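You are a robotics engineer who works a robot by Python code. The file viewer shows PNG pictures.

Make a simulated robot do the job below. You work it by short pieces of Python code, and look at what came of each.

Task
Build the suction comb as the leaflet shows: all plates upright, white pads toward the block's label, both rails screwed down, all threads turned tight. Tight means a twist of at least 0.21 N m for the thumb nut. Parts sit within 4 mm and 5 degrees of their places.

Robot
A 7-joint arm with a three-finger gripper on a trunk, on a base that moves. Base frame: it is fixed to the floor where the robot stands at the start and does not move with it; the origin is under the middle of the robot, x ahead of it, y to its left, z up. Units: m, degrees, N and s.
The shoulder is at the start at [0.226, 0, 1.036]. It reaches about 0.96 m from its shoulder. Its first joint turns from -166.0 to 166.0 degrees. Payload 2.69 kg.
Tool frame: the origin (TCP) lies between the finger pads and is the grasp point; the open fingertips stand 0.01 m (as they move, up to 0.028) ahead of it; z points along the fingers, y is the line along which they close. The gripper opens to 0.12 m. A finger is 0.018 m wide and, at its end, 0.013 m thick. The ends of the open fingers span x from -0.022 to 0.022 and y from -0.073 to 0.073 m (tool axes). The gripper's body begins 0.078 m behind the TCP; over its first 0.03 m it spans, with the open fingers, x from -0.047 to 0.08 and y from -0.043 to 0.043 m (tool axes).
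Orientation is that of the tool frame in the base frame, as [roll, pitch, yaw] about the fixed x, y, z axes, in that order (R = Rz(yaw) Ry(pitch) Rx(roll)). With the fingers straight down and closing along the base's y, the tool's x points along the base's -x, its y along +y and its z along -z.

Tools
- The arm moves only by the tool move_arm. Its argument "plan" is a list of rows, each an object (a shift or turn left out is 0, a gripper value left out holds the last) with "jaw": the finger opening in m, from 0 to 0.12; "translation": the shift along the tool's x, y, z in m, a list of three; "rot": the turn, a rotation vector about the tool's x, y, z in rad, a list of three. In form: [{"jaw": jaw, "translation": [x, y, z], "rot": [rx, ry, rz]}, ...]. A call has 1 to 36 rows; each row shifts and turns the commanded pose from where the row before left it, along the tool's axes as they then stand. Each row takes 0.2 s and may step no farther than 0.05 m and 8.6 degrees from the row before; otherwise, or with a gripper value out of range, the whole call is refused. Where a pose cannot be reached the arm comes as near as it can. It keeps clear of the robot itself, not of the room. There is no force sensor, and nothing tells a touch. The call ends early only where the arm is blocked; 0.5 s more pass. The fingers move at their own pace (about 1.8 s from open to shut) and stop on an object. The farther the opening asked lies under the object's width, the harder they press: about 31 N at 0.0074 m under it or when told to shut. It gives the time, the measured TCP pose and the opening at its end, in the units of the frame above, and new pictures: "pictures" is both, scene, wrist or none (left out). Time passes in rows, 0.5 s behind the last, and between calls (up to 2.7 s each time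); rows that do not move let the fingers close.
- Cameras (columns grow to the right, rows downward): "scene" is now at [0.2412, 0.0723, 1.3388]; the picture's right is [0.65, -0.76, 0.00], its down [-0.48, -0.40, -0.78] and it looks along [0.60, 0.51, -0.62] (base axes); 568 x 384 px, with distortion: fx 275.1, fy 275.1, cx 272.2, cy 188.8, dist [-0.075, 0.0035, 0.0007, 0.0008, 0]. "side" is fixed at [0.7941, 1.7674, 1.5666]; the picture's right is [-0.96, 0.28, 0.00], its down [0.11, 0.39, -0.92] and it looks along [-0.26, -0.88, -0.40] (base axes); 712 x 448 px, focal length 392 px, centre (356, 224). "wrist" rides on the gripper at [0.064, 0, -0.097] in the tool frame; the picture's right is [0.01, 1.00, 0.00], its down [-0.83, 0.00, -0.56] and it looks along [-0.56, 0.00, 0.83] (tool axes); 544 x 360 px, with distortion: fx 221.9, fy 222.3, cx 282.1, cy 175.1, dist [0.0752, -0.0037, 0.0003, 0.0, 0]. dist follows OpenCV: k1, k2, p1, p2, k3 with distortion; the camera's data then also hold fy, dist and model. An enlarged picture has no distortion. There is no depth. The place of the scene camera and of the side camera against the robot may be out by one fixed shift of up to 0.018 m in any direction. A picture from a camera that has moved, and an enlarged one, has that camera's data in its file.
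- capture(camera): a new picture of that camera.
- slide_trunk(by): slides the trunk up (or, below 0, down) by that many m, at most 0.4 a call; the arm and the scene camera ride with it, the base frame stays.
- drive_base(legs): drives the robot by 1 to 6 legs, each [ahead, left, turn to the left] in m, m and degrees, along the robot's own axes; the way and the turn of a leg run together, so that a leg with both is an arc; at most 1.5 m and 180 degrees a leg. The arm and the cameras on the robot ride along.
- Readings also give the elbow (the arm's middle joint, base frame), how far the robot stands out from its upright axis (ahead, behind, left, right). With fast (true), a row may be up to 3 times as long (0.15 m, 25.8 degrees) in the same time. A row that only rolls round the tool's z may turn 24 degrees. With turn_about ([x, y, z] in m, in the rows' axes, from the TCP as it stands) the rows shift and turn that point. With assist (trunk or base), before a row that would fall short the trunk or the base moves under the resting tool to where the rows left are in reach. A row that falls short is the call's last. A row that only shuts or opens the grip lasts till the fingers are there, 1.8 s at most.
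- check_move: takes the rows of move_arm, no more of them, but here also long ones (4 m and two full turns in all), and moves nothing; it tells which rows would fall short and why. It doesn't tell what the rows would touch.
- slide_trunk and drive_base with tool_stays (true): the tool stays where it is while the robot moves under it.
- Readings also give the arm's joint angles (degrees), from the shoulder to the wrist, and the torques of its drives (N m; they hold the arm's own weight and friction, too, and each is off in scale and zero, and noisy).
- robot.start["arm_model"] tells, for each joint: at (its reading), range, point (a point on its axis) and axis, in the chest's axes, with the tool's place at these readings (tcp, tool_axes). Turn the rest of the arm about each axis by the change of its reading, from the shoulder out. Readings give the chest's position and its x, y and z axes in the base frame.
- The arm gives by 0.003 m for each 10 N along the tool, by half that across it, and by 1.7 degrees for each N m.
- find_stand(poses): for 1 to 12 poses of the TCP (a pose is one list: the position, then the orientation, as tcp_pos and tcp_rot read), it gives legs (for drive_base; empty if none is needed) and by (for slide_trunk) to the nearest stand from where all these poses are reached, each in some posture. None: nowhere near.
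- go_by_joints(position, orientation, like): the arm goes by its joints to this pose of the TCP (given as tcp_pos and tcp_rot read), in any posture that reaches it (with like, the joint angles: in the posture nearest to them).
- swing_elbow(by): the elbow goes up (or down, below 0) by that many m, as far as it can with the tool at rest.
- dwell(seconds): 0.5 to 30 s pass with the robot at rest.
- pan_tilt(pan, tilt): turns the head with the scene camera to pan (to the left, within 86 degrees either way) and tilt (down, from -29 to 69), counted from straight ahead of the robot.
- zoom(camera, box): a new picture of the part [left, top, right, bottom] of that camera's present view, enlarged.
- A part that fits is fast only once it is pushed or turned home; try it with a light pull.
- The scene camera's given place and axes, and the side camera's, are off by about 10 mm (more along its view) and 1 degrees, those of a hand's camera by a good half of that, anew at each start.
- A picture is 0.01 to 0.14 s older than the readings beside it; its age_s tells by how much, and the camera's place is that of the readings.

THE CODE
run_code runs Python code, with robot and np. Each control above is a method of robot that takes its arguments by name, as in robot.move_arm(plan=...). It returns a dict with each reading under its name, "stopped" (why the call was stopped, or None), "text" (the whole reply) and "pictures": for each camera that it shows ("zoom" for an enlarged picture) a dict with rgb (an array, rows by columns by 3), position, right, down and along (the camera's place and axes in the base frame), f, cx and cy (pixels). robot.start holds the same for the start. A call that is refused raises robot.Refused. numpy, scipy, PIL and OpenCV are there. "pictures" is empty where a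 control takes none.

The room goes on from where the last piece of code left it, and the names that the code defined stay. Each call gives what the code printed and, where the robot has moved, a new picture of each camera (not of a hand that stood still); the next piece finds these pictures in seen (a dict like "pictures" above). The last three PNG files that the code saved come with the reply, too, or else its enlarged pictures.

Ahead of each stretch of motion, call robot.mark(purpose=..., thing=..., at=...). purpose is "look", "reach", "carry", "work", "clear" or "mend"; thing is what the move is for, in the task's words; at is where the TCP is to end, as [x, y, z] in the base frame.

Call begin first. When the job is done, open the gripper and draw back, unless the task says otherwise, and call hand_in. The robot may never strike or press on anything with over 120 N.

Request:
begin()

```text
The code runs in /workdir/runs/start0.
time: 0.0
tcp_pos: [0.5116, -0.1323, 1.1013]
tcp_rot: [179.9, 0.1, 179.9]
width: 0.12
joint angles: [87.4, 107.0, -48.9, 117.2, -52.8, 115.2, -135.2]
joint torques: [-0.27, 12.19, 8.05, -3.72, 0.01, 0.09, 0.1]
elbow: [0.2666, -0.332, 1.162]
trunk travel left (down, up): [-0.613, 0.0]
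robot x, y, heading: [0.0003, 0.0046, -0.4]
stands out: [0.564, 0.306, 0.306, 0.41]
chest position: [0.1262, -0.0, 1.035]
chest axes: [[1.0, 0.0, 0.0], [0.0, 1.0, 0.0], [0.0, 0.0, 1.0]]
head pan, tilt: [40.3, 38.7]
at 0 s; pictures: scene, wrist, side
```

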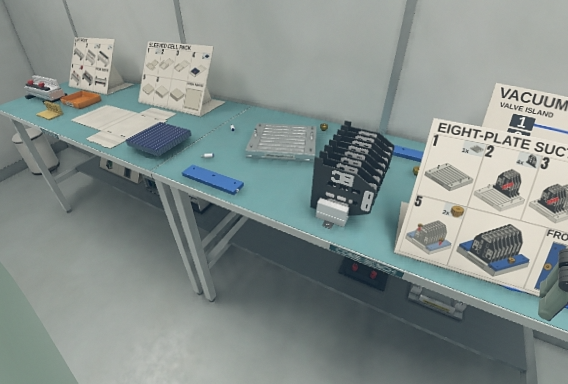

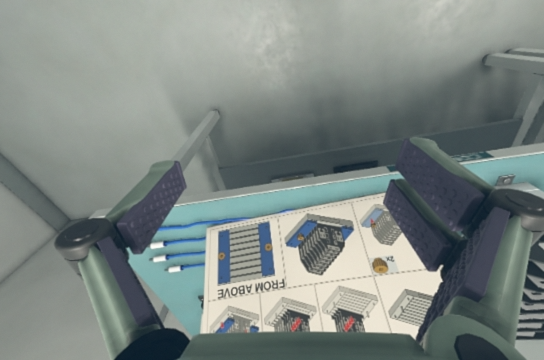

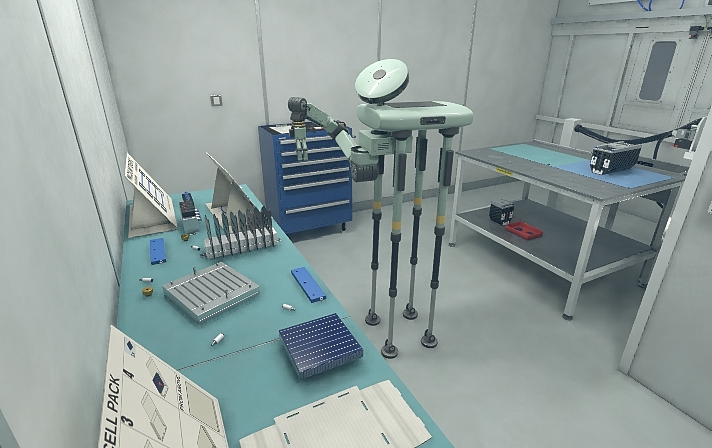

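```python
print(robot.start.keys())
print(robot.start['arm_model'])
print(robot.start['text'])
from PIL import Image
def sv(r,name,key='zoom'):
    Image.fromarray(np.asarray(r['pictures'][key]['rgb']).astype(np.uint8)).save(name)
r=robot.zoom(camera='scene',box=[390,100,568,300]); sv(r,'a.png')
print({k:v for k,v in r['pictures']['zoom'].items() if k!='rgb'}, r['pictures']['zoom']['rgb'].shape)
r=robot.zoom(camera='scene',box=[170,100,430,250]); sv(r,'b.png')
r=robot.zoom(camera='side',box=[110,190,350,350]); sv(r,'c.png')
```

```text
dict_keys(['stopped', 'text', 'time', 'tcp_pos', 'tcp_rot', 'width', 'joint angles', 'joint torques', 'elbow', 'trunk travel left (down, up)', 'robot x, y, heading', 'stands out', 'chest position', 'chest axes', 'head pan, tilt', 'pictures', 'arm_model'])
{'at': [87.43, 106.97, -48.89, 117.23, -52.84, 115.16, -135.16], 'range': [[-164.0, 164.0], [-66.0, 124.0], [-147.0, 147.0], [2.0, 147.0], [-164.0, 164.0], [-115.0, 115.0], [-172.0, 172.0]], 'point': [[0.1, 0.0, 0.1], [0.1, 0.0, 0.0], [0.1046, -0.1032, 0.0315], [0.1417, -0.336, 0.1273], [0.229, -0.2889, 0.1956], [0.3862, -0.1328, 0.2998], [0.3862, -0.1328, 0.2298]], 'axis': [[0.0, 0.0, -1.0], [-0.999, -0.0449, 0.0], [0.0429, -0.9555, 0.2919], [-0.6667, 0.1902, 0.7206], [0.642, 0.6377, 0.4256], [-0.7044, 0.7098, -0.0009], [0.001, -0.0003, -1.0]], 'slides': [False, False, False, False, False, False, False], 'tcp': [0.3864, -0.1328, 0.0644], 'tool_axes': [[-1.0, 0.001, -0.001], [0.001, 1.0, -0.0003], [0.001, -0.0003, -1.0]]}
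time: 0.0
tcp_pos: [0.5116, -0.1323, 1.1013]
tcp_rot: [179.9, 0.1, 179.9]
width: 0.12
joint angles: [87.4, 107.0, -48.9, 117.2, -52.8, 115.2, -135.2]
joint torques: [-0.27, 12.19, 8.05, -3.72, 0.01, 0.09, 0.1]
elbow: [0.2666, -0.332, 1.162]
trunk travel left (down, up): [-0.613, 0.0]
robot x, y, heading: [0.0003, 0.0046, -0.4]
stands out: [0.564, 0.306, 0.306, 0.41]
chest position: [0.1262, -0.0, 1.035]
chest axes: [[1.0, 0.0, 0.0], [0.0, 1.0, 0.0], [0.0, 0.0, 1.0]]
head pan, tilt: [40.3, 38.7]
{'position': array([0.2412, 0.0723, 1.3388]), 'right': array([ 0.6466, -0.7628,  0.    ]), 'down': array([-0.4764, -0.4039, -0.7809]), 'along': array([ 0.5957,  0.505 , -0.6246]), 'f': 468.2, 'cx': -28.7, 'cy': 170.0, 'age_s': 0.095} (383, 568, 3)
at 0 s; pictures: a.png, b.png, c.png
```

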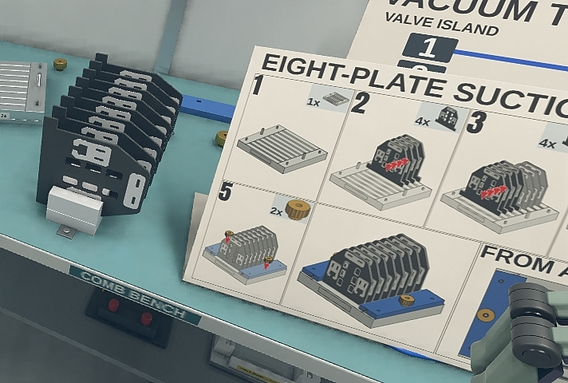

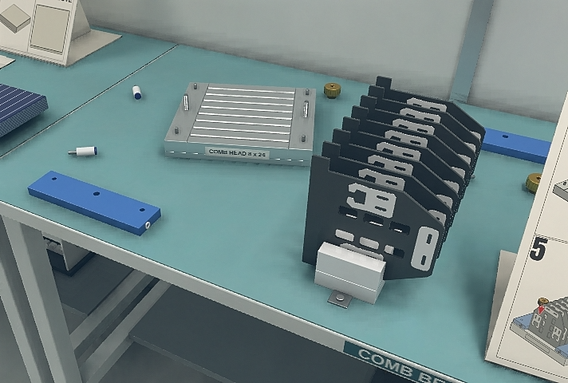

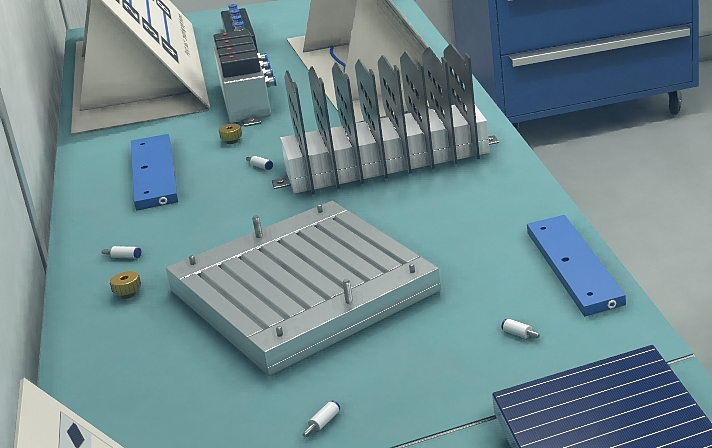

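```python
r=robot.zoom(camera='scene',box=[415,135,515,205]); sv(r,'a.png')
r=robot.zoom(camera='scene',box=[400,195,540,290]); sv(r,'b.png')
r=robot.zoom(camera='wrist',box=[190,190,450,360]); 
Image.fromarray(np.asarray(r['pictures']['zoom']['rgb']).astype(np.uint8)).rotate(180).resize((1088,720),Image.LANCZOS).save('c.png')
```

```text
at 0 s; pictures: a.png, b.png, c.png
```

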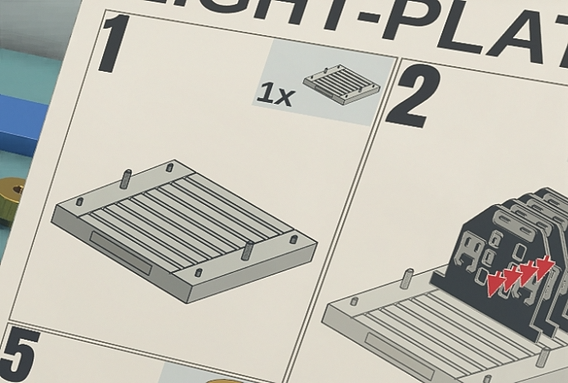

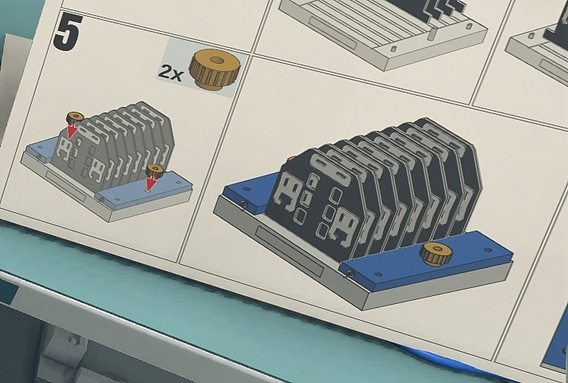

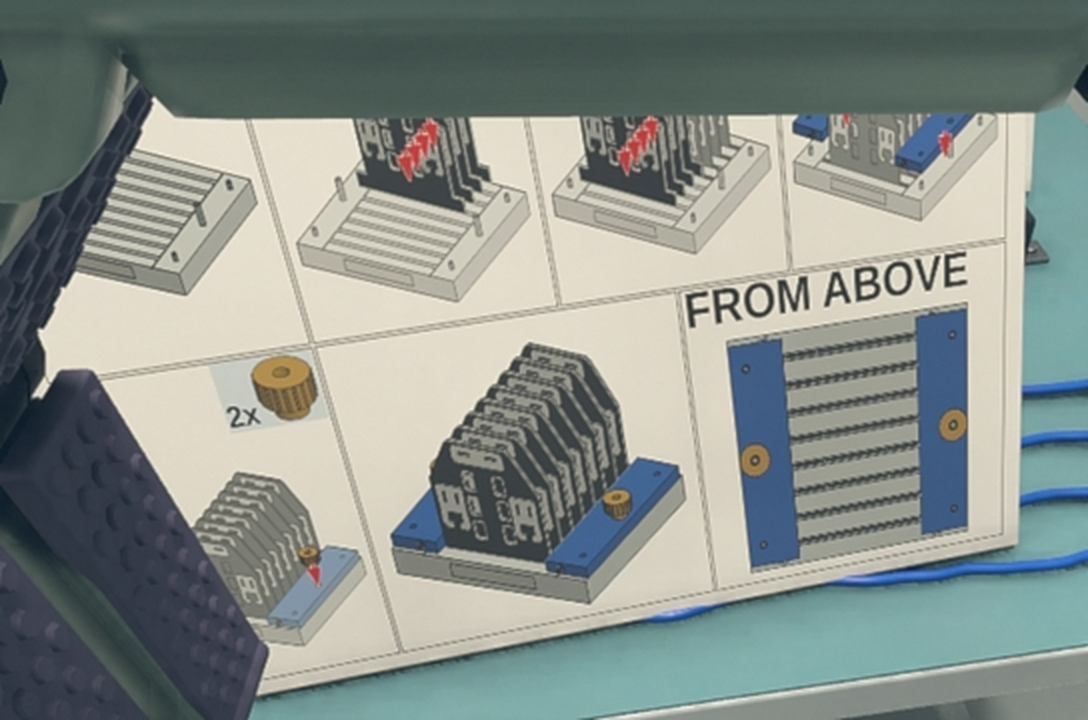

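```python
S0=robot.start
robot.mark(purpose='look',thing='leaflet',at=S0['tcp_pos'])
r=robot.pan_tilt(pan=2,tilt=42)
sv(r,'a.png','scene')
print(r['text'])
```

```text
time: 1.4
tcp_pos: [0.5116, -0.1323, 1.1013]
tcp_rot: [179.9, 0.1, 179.9]
width: 0.12
joint angles: [87.4, 107.0, -48.9, 117.2, -52.8, 115.2, -135.2]
joint torques: [-0.29, 12.27, 8.14, -3.62, 0.0, 0.05, 0.08]
elbow: [0.2666, -0.332, 1.162]
trunk travel left (down, up): [-0.613, 0.0]
robot x, y, heading: [0.0003, 0.0046, -0.4]
stands out: [0.564, 0.306, 0.306, 0.41]
chest position: [0.1262, -0.0, 1.035]
chest axes: [[1.0, 0.0, 0.0], [0.0, 1.0, 0.0], [0.0, 0.0, 1.0]]
head pan, tilt: [2.0, 42.1]
at 1 s; pictures: scene, wrist, side, a.png
```

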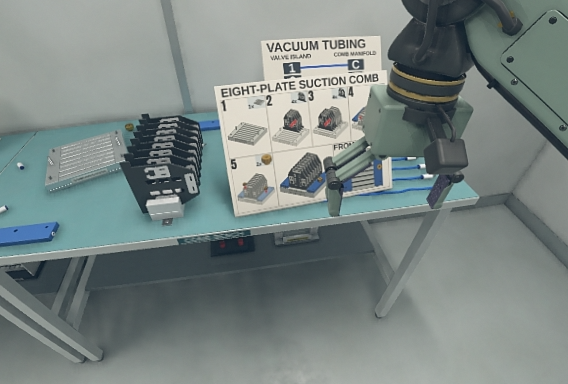

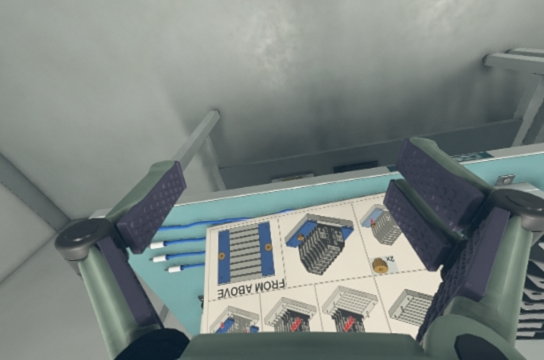

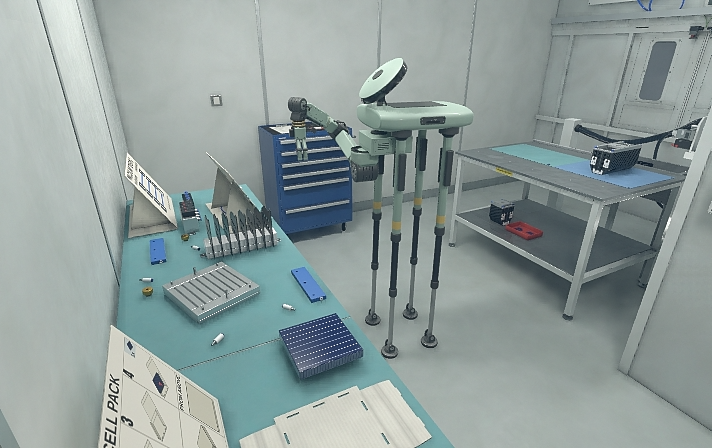

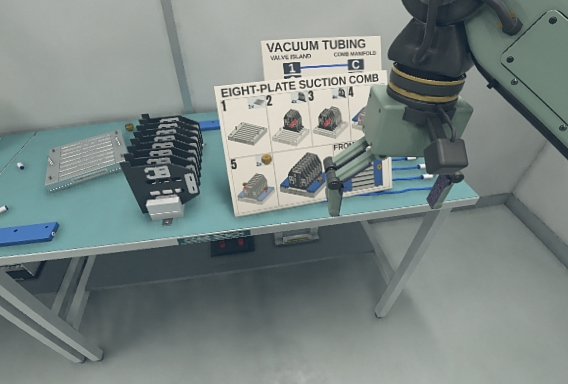

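```python
r=robot.zoom(camera='scene',box=[260,85,370,150]); sv(r,'a.png')
r=robot.zoom(camera='scene',box=[265,140,365,205]); sv(r,'b.png')
r=robot.zoom(camera='scene',box=[90,105,240,230]); sv(r,'c.png')
```

```text
at 1 s; pictures: a.png, b.png, c.png
```

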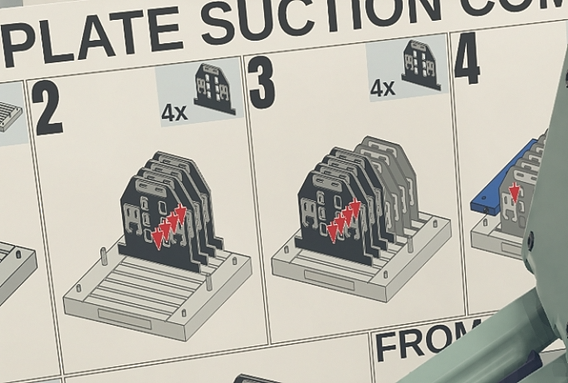

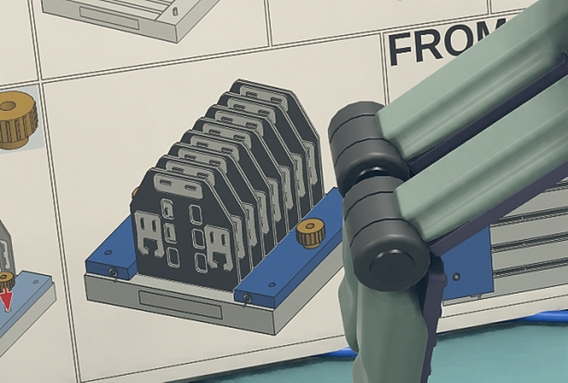

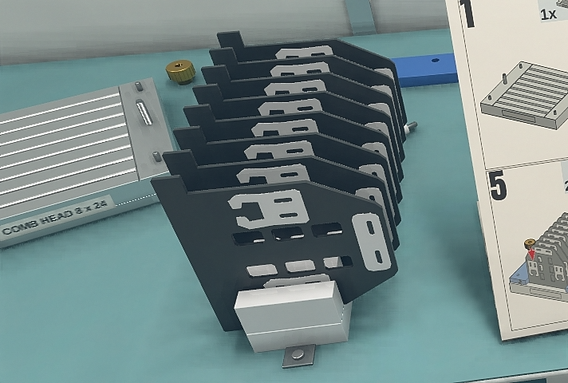

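```python
import cv2, pickle
from scipy.spatial.transform import Rotation as Rot
from scipy.optimize import least_squares
np.set_printoptions(precision=4,suppress=True,linewidth=160)
print({k:v for k,v in S0['pictures']['scene'].items() if k!='rgb'})
print({k:v for k,v in S0['pictures']['wrist'].items() if k!='rgb'})
print({k:v for k,v in S0['pictures']['side'].items() if k!='rgb'})
def camR(p): return np.array([p['right'],p['down'],p['along']]).T
def Kd(p):
    K=np.array([[p['f'],0,p['cx']],[0,p.get('fy',p['f']),p['cy']],[0,0,1.]])
    d=np.array(p.get('dist',[0,0,0,0,0]),float)
    return K,d
def ray(p,uv):
    K,d=Kd(p)
    x=cv2.undistortPoints(np.array(uv,float).reshape(-1,1,2),K,d).reshape(-1,2)[0]
    v=camR(p)@np.array([x[0],x[1],1]); return np.array(p['position'],float),v/np.linalg.norm(v)
def proj(p,P):
    K,d=Kd(p); P=np.atleast_2d(P)
    Q=(P-p['position'])@camR(p)
    uv,_=cv2.projectPoints(Q.reshape(-1,1,3),np.zeros(3),np.zeros(3),K,d)
    return uv.reshape(-1,2)
def onz(p,uv,z):
    o,v=ray(p,uv); return o+v*(z-o[2])/v[2]
def tri(obs):
    A=np.zeros((3,3));b=np.zeros(3);R=[]
    for p,uv in obs:
        o,v=ray(p,uv); M=np.eye(3)-np.outer(v,v);A+=M;b+=M@o;R.append((o,M))
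    X=np.linalg.solve(A,b); return X,[round(float(np.linalg.norm(M@(X-o))),4) for o,M in R]
PIC={}
def Z(name,cam,box,scale=2,save=True):
    r=robot.zoom(camera=cam,box=[int(b) for b in box]); p=dict(r['pictures']['zoom'])
    im=np.asarray(p['rgb']).astype(np.uint8)
    if scale!=1:
        im=cv2.resize(im,None,fx=scale,fy=scale,interpolation=cv2.INTER_CUBIC)
        p['f']*=scale; p['cx']=(p['cx']+0.5)*scale-0.5; p['cy']=(p['cy']+0.5)*scale-0.5
        if 'fy' in p: p['fy']*=scale
    p['rgb']=im; p['cam']=cam; PIC[name]=p
    if save: Image.fromarray(im).save(name+'.png')
    return p
Z('s_blk','side',[150,250,270,326])
Z('s_rack','side',[185,195,295,265])
Z('h_blk','scene',[35,115,140,200])
```

```text
{'position': array([0.2412, 0.0723, 1.3388]), 'right': array([ 0.6466, -0.7628,  0.    ]), 'down': array([-0.4764, -0.4039, -0.7809]), 'along': array([ 0.5957,  0.505 , -0.6246]), 'f': 275.1, 'cx': 272.2, 'cy': 188.8, 'fy': 275.1, 'dist': array([-0.075 ,  0.0035,  0.0007,  0.0008,  0.    ]), 'model': 'radial', 'age_s': 0.095}
{'position': array([ 0.448 , -0.1317,  1.1968]), 'right': array([-0.0024,  1.    ,  0.0007]), 'down': array([0.8305, 0.0017, 0.5571]), 'along': array([ 0.5571,  0.002 , -0.8305]), 'f': 221.9, 'cx': 282.1, 'cy': 175.1, 'fy': 222.3, 'dist': array([ 0.0752, -0.0037,  0.0003,  0.    ,  0.    ]), 'model': 'radial', 'age_s': 0.098}
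{'position': array([0.7941, 1.7674, 1.5666]), 'right': array([-0.9586,  0.2846,  0.    ]), 'down': array([ 0.1148,  0.3866, -0.9151]), 'along': array([-0.2605, -0.8772, -0.4033]), 'f': 392.3, 'cx': 356.0, 'cy': 224.0, 'age_s': 0.105}
at 1 s; pictures: s_blk.png, s_rack.png, h_blk.png
```

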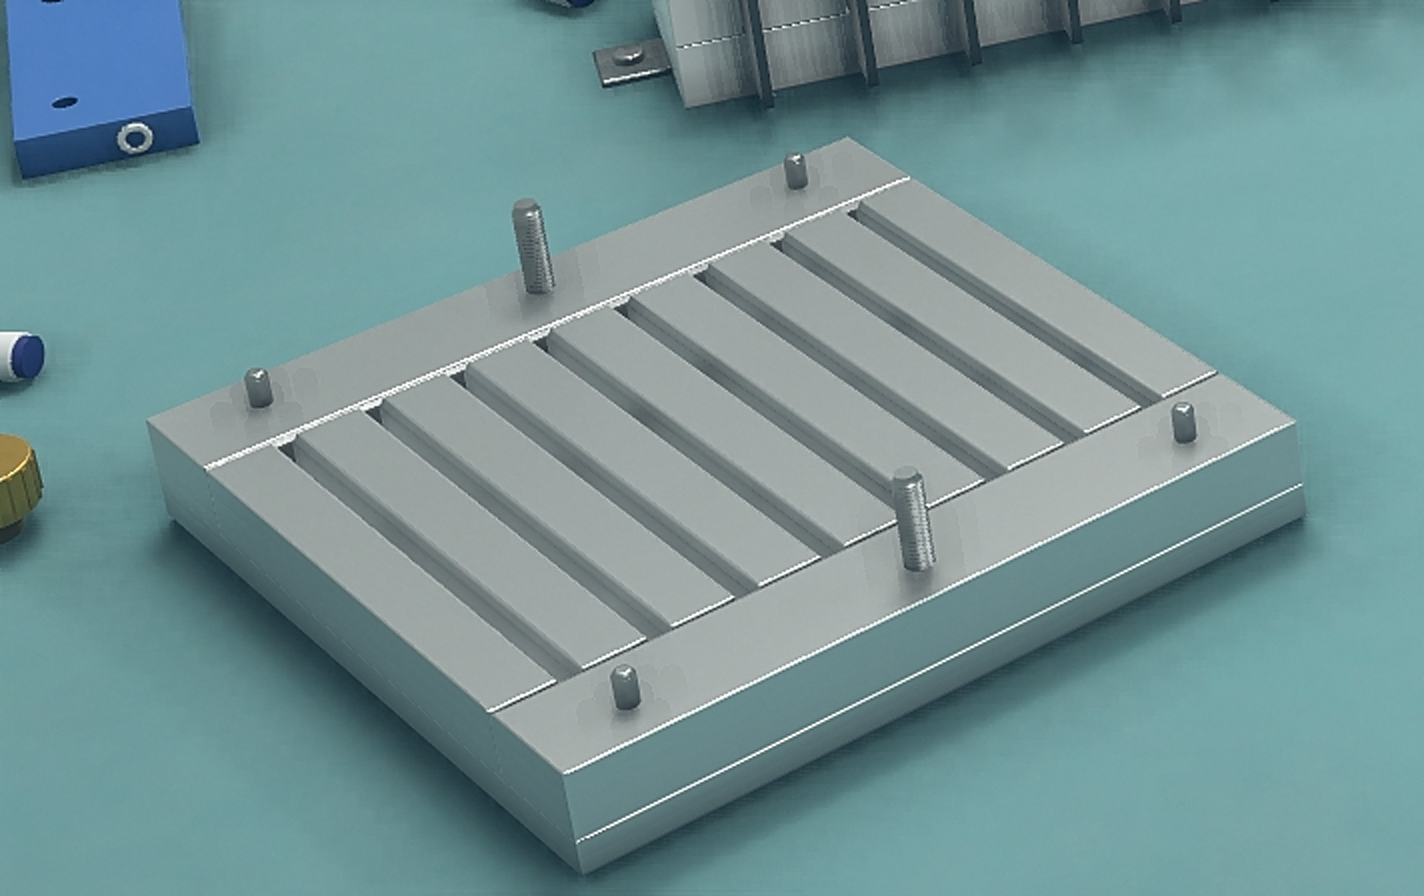

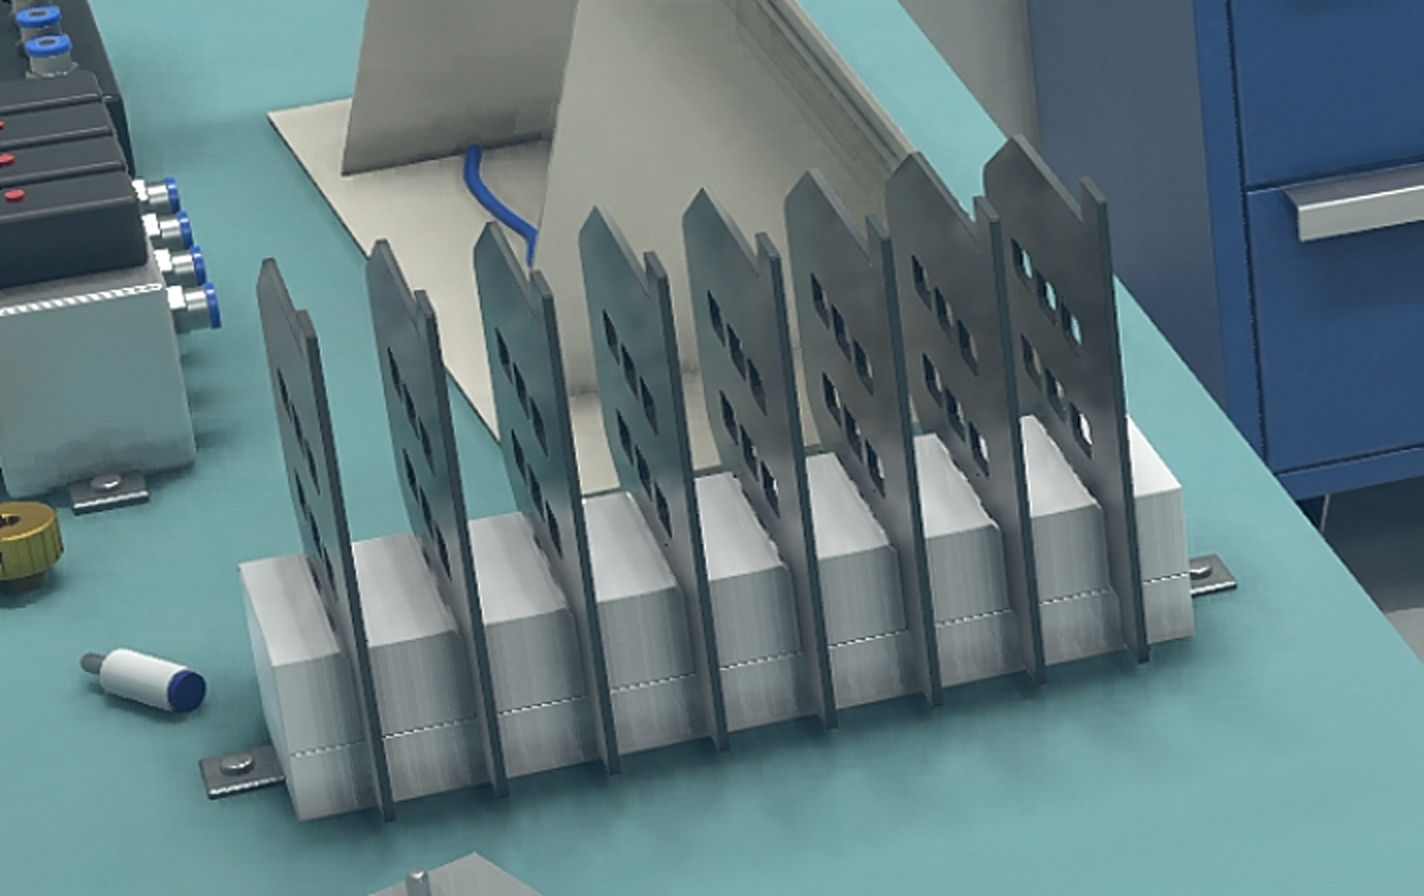

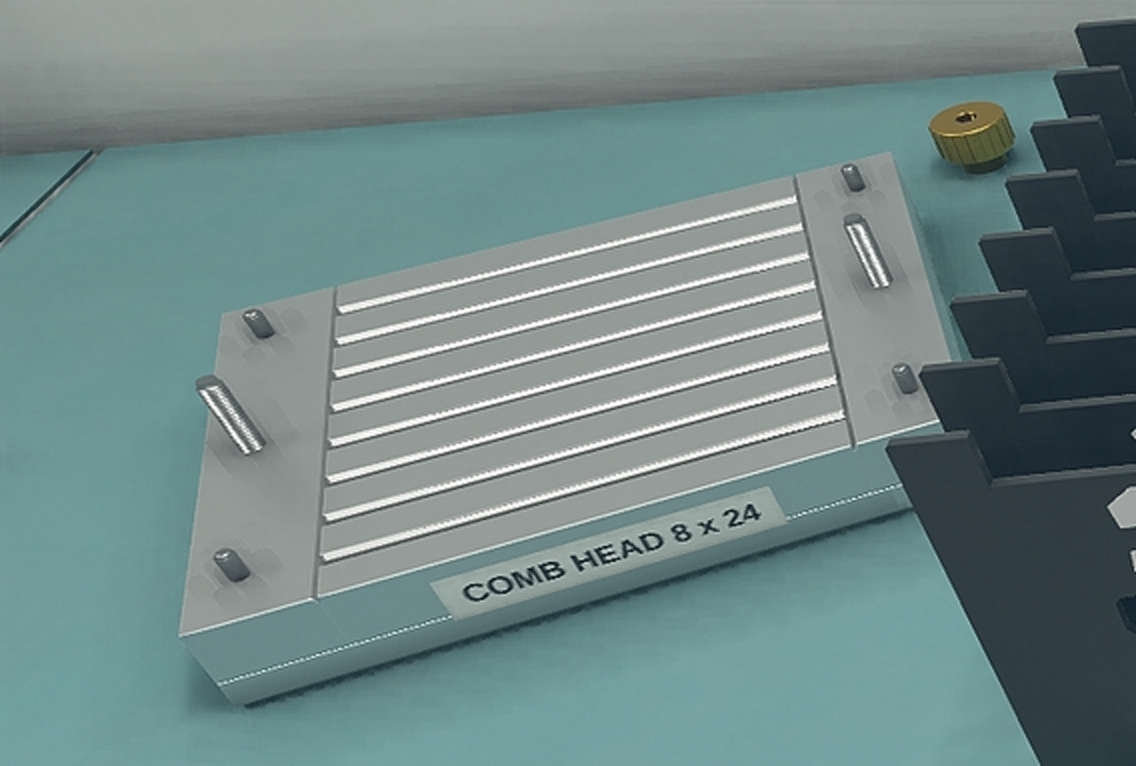

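```python
h=PIC['h_blk'];s=PIC['s_blk']
pts={'cFL':((180,635),(1296,421)),'cBL':((221,313),(566,773)),'cBR':((891,153),(147,421)),
'pFL':((222,555),(1184,406)),'pBL':((253,314),(624,669)),'pBR':((850,168),(256,372)),'pFR':((901,368),(795,156)),
'sL':((206,382),(905,472)),'sR':((853,219),(525,203)),'bFL':((243,705),(1306,516))}
B0={}
for k,(a,b) in pts.items():
    X,e=tri([(h,a),(s,b)]);B0[k]=X;print(k,X,e)
n=np.linalg.norm
print(n(B0['cFL']-B0['cBL']),n(B0['cBR']-B0['cBL']),n(B0['sL']-B0['sR']),n(B0['pFL']-B0['pBL']),n(B0['pBR']-B0['pBL']))
Z('h_rack','scene',[115,110,215,230])
Z('h_pl','scene',[120,158,210,228])
Z('s_grip','side',[270,90,340,170])
```

```text
cFL [0.7804 0.6417 0.8675] [0.0063, 0.0063]
cBL [0.9607 0.7535 0.8663] [0.0085, 0.0085]
cBR [1.0815 0.5597 0.8685] [0.0086, 0.0086]
pFL [0.8088 0.6422 0.8771] [0.0071, 0.0071]
pBL [0.9473 0.7269 0.8756] [0.0087, 0.0087]
pBR [1.0523 0.5586 0.8783] [0.0086, 0.0086]
pFR [0.9141 0.4741 0.8796] [0.0072, 0.0072]
sL [0.8784 0.685  0.8947] [0.0083, 0.0083]
sR [0.9832 0.5168 0.8975] [0.0082, 0.0082]
bFL [0.7812 0.6408 0.8365] [0.0057, 0.0057]
0.21213943395727966 0.228365788807407 0.19824569149756993 0.16238514784891211 0.1984309008119874
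at 1 s; pictures: h_rack.png, h_pl.png, s_grip.png
```

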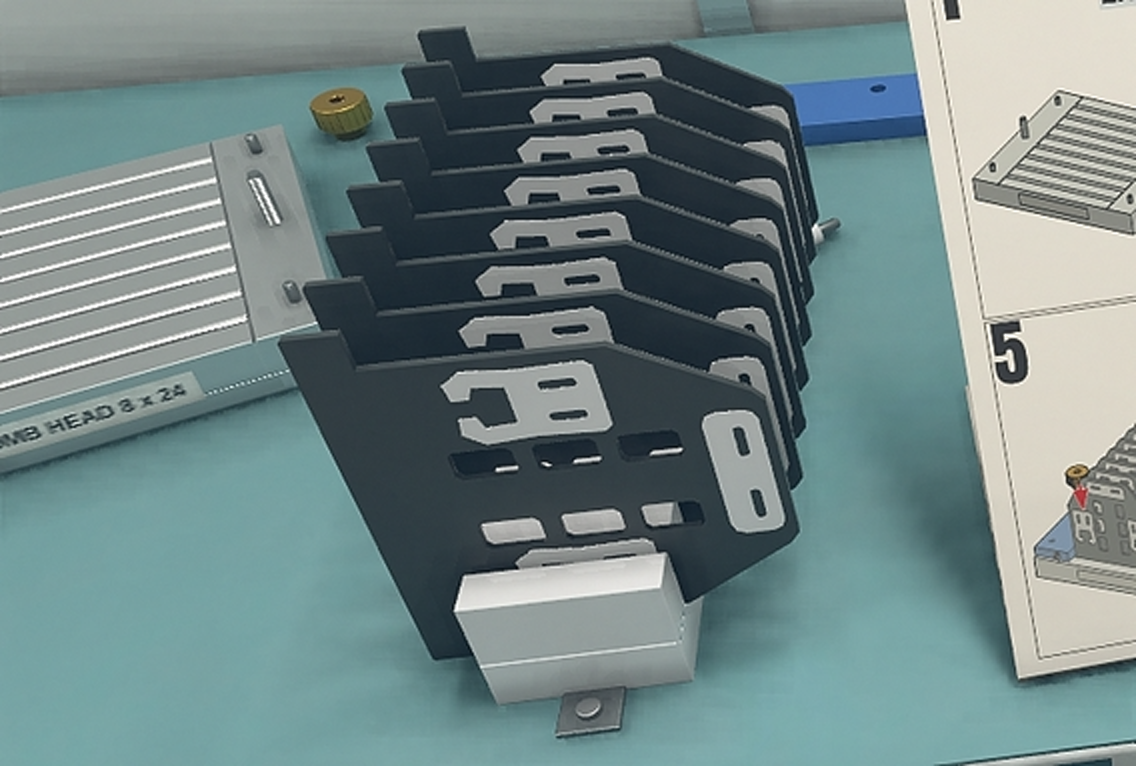

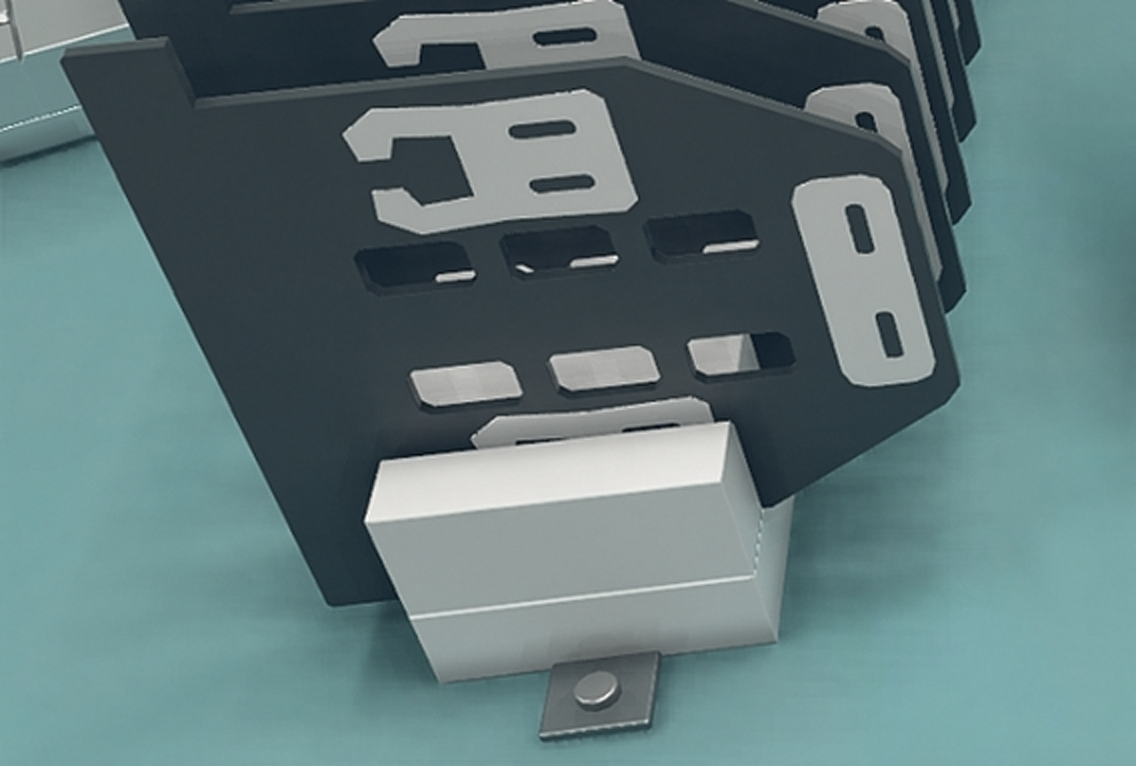

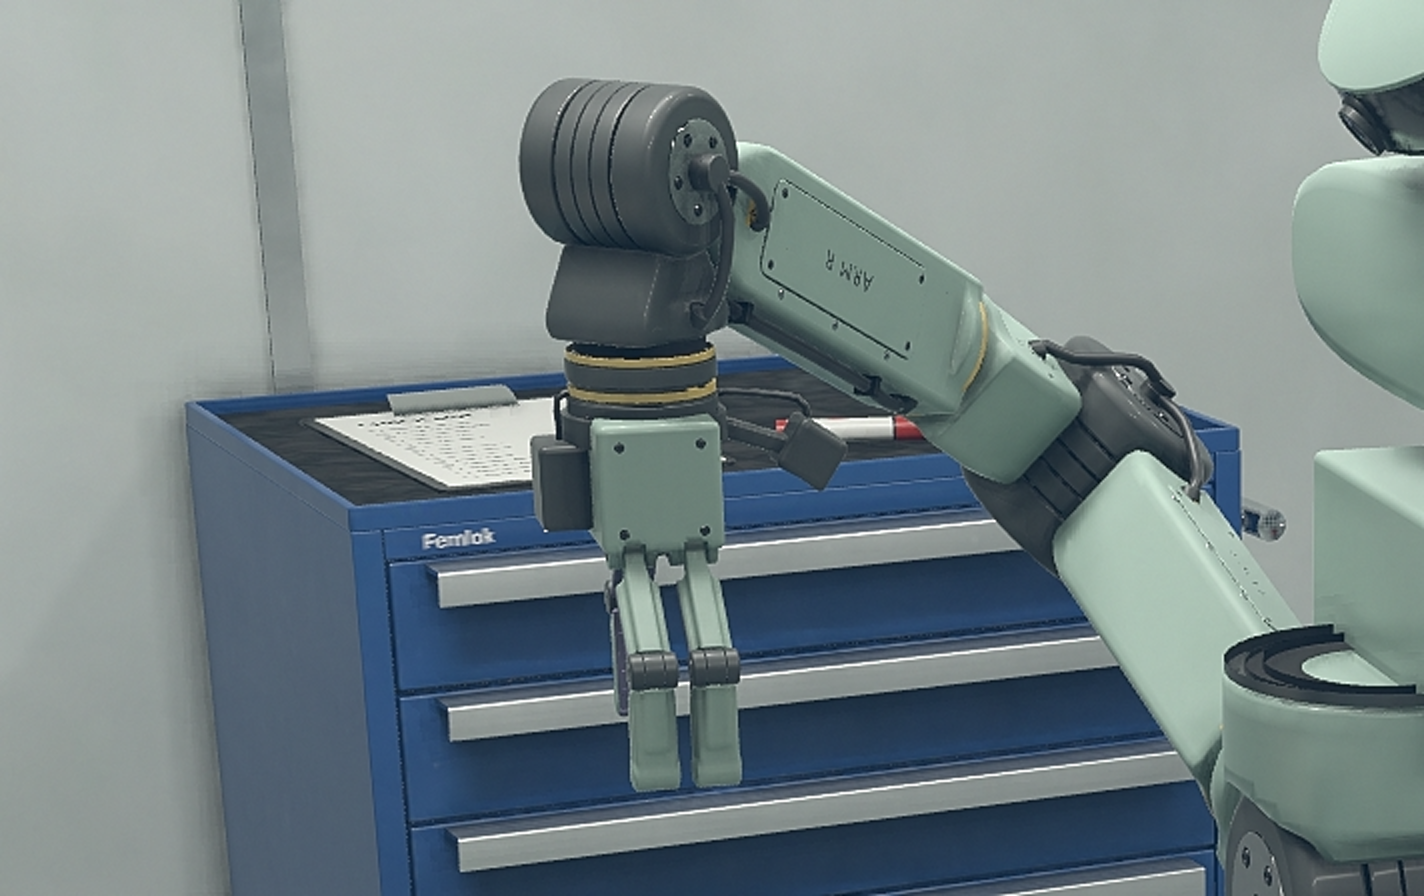

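```python
h=PIC['h_rack'];s=PIC['s_rack']
hs=[(279,336),(303,283),(326,232),(346,187),(366,143),(385,103),(401,64),(418,30)]
ss=[(1100,200),(994,219),(885,238),(774,256),(662,275),(548,295),(432,317),(313,337)]
T0=[]
for a,b in zip(hs,ss):
    X,e=tri([(h,a),(s,b)]);T0.append(X);print(X,e)
T0=np.array(T0);print(np.diff(T0,axis=0))
print('shoulder',tri([(h,(607,344)),(s,(1018,137))]))
print('bottom',tri([(h,(431,658)),(s,(1148,660))]))
# plate-1 outline on its plane
d=T0[-1]-T0[0];d[2]=0;d/=n(d);print(d,np.degrees(np.arctan2(d[1],d[0])))
def onplane(p,uv,P0,N):
    o,v=ray(p,uv);return o+v*((P0-o)@N)/(v@N)
hp=PIC['h_pl']
P0=onplane(hp,(62,59),T0[0],d);print(P0)
u=np.array([d[1],-d[0],0])
for q in [(62,59),(165,50),(194,109),(626,68),(888,152),(902,163),(960,384),(949,402),(773,507),(329,605)]:
    X=onplane(hp,q,T0[0],d)-P0;print(q,round(X@u,4),round(X[2],4))
Z('s_all','side',[120,195,340,355])
Z('h_grip','scene',[310,70,480,230])
```

```text
[0.7076 0.3354 1.0033] [0.0055, 0.0055]
[0.739  0.3419 1.0028] [0.0058, 0.0058]
[0.7709 0.3482 1.0027] [0.0059, 0.0059]
[0.8024 0.3546 1.0026] [0.0066, 0.0066]
[0.8341 0.3607 1.0026] [0.0066, 0.0066]
[0.8657 0.3667 1.0024] [0.0067, 0.0067]
[0.8975 0.3735 1.0023] [0.0064, 0.0064]
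[0.929  0.3792 1.002 ] [0.0067, 0.0067]
[[ 0.0315  0.0065 -0.0004]
 [ 0.0319  0.0063 -0.0001]
 [ 0.0315  0.0064 -0.0001]
 [ 0.0317  0.0061  0.    ]
 [ 0.0316  0.006  -0.0002]
 [ 0.0318  0.0068 -0.    ]
 [ 0.0316  0.0057 -0.0003]]
shoulder (array([0.7258, 0.2364, 0.9888]), [0.0052, 0.0052])
bottom (array([0.7061, 0.3344, 0.849 ]), [0.0049, 0.0049])
[0.981  0.1939 0.    ] 11.179126343634117
[0.7066 0.3404 0.9947]
(62, 59) 0.0 0.0
(165, 50) 0.0188 -0.0001
(194, 109) 0.0193 -0.0145
(626, 68) 0.1015 -0.0143
(888, 152) 0.1475 -0.0415
(902, 163) 0.1497 -0.0447
(960, 384) 0.1506 -0.1077
(949, 402) 0.1474 -0.1128
(773, 507) 0.1033 -0.139
(329, 605) 0.0017 -0.1542
at 1 s; pictures: s_all.png, h_grip.png
```

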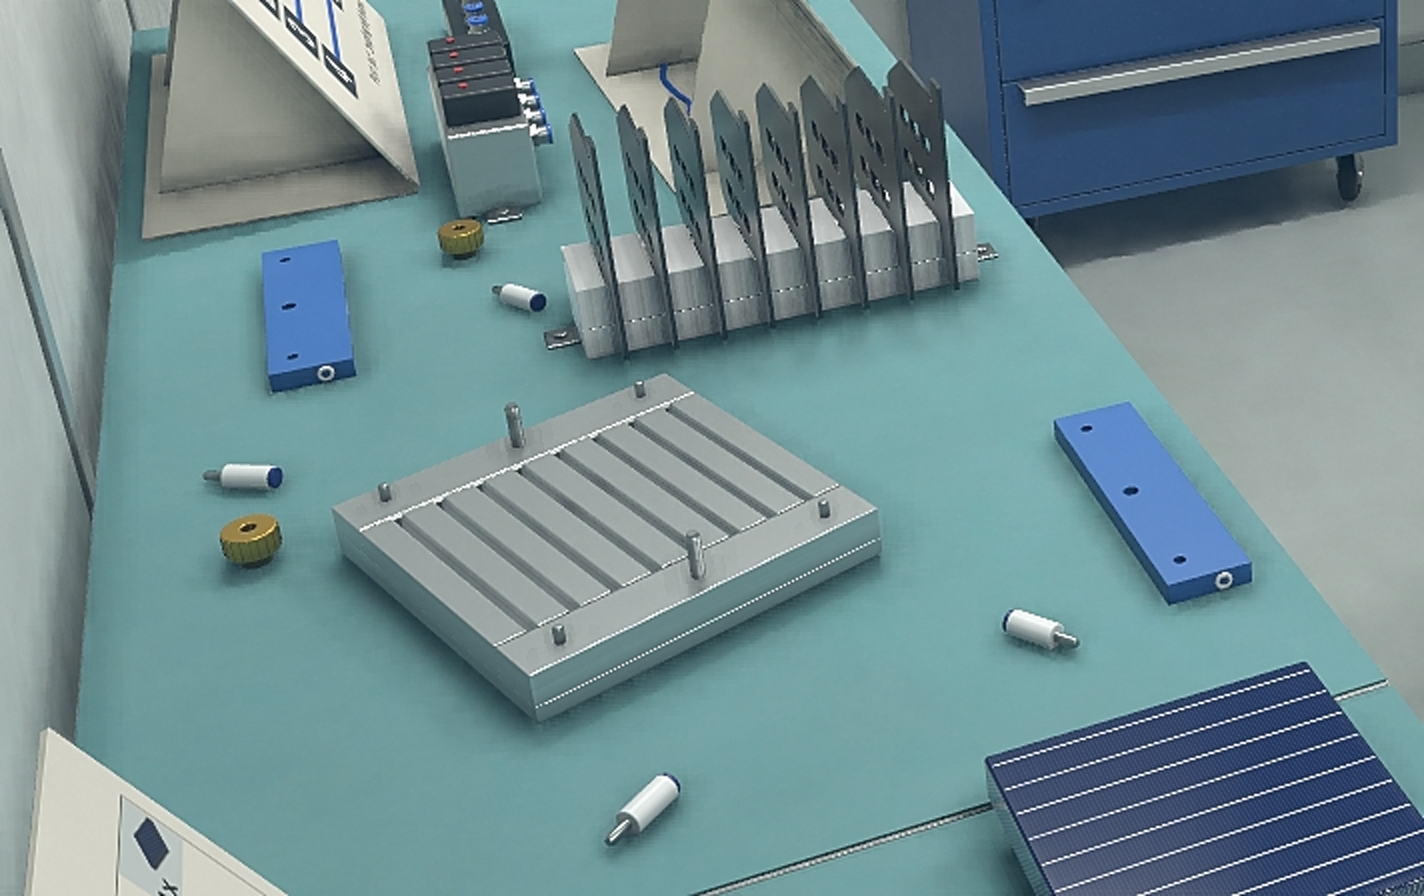

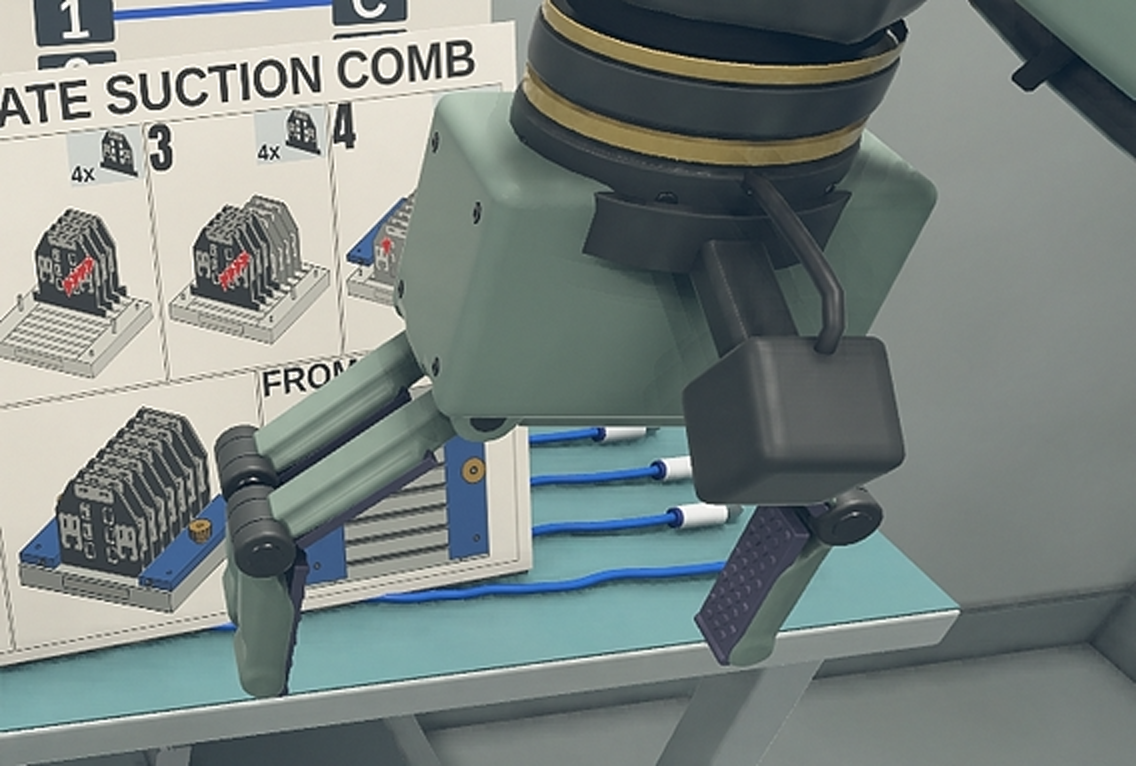

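```python
sa=PIC['s_all']; sc0=S0['pictures']['scene']; sc1=seen['scene']; sd=seen['side']
ZT=0.8365
# with the side camera's offset estimated at the block
for nm,q,z in [('A',[(1054,421),(1130,403),(1252,563),(1170,585),(1086,428),(1131,491),(1180,559)],ZT+.013+.007),('B',[(262,253),(337,240),(355,360),(270,375),(285,260),(289,306),(292,356)],ZT+.013+.007)]:
    P=np.array([onz(sa,x,z) for x in q]);print(nm,P, n(P[0]-P[1]),n(P[1]-P[2]),n(P[2]-P[3]),n(P[4]-P[6]))
print('blk', [onz(sa,x,0.8675+.007) for x in [(879,508),(530,677),(332,510)]])
print('nuts',onz(sa,(249,527),ZT+.025),onz(sa,(460,227),ZT+.025))
print('edge',[onz(sc1,x,ZT-.007) for x in [(0,257),(180,237),(479,197)]],[onz(sc0,x,ZT-.007) for x in [(150,172),(330,243),(560,333)]])
print('back edge',[onz(sa,x,ZT+.007) for x in [(135,30),(78,720)]])
# leaflet
print('leaf TL',tri([(sc0,(433,119)),(sc1,(214,85)),(sd,(219,165))]))
print('leaf BL',onz(sc1,(235,217),ZT-.007),'BR',onz(sc1,(392,191),ZT-.007))
Z('s_leaf','side',[110,135,290,255])
Z('s_rob','side',[270,40,490,370])
```

```text
A [[0.6716 0.5455 0.8565]
 [0.6216 0.5368 0.8565]
 [0.5859 0.7354 0.8565]
 [0.6345 0.7435 0.8565]
 [0.6535 0.5599 0.8565]
 [0.6388 0.6408 0.8565]
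 [0.6243 0.7199 0.8565]] 0.05070677636833087 0.20186683773238054 0.04924067598044973 0.1626108765399757
B [[1.1947 0.1387 0.8565]
 [1.1452 0.1305 0.8565]
 [1.1067 0.3334 0.8565]
 [1.1574 0.3395 0.8565]
 [1.1766 0.1561 0.8565]
 [1.1618 0.236  0.8565]
 [1.1478 0.3154 0.8565]] 0.050163991315712364 0.20648668089023853 0.05109910766101351 0.16190461459677497
blk [array([0.785 , 0.6461, 0.8745]), array([0.9666, 0.7566, 0.8745]), array([1.0866, 0.5587, 0.8745])]
nuts [1.1355 0.5419 0.8615] [1.058  0.144  0.8615]
edge [array([0.5654, 0.6424, 0.8295]), array([0.6476, 0.2297, 0.8295]), array([ 0.8071, -0.5479,  0.8295])] [array([0.5359, 0.8457, 0.8295]), array([0.6581, 0.2448, 0.8295]), array([ 0.7465, -0.2265,  0.8295])]
back edge [array([ 1.4019, -0.4497,  0.8435]), array([1.1963, 0.6831, 0.8435])]
leaf TL (array([0.8698, 0.1518, 1.1176]), [0.0163, 0.0198, 0.0358])
leaf BL [0.7143 0.1106 0.8295] BR [ 0.8231 -0.3055  0.8295]
at 1 s; pictures: s_leaf.png, s_rob.png
```

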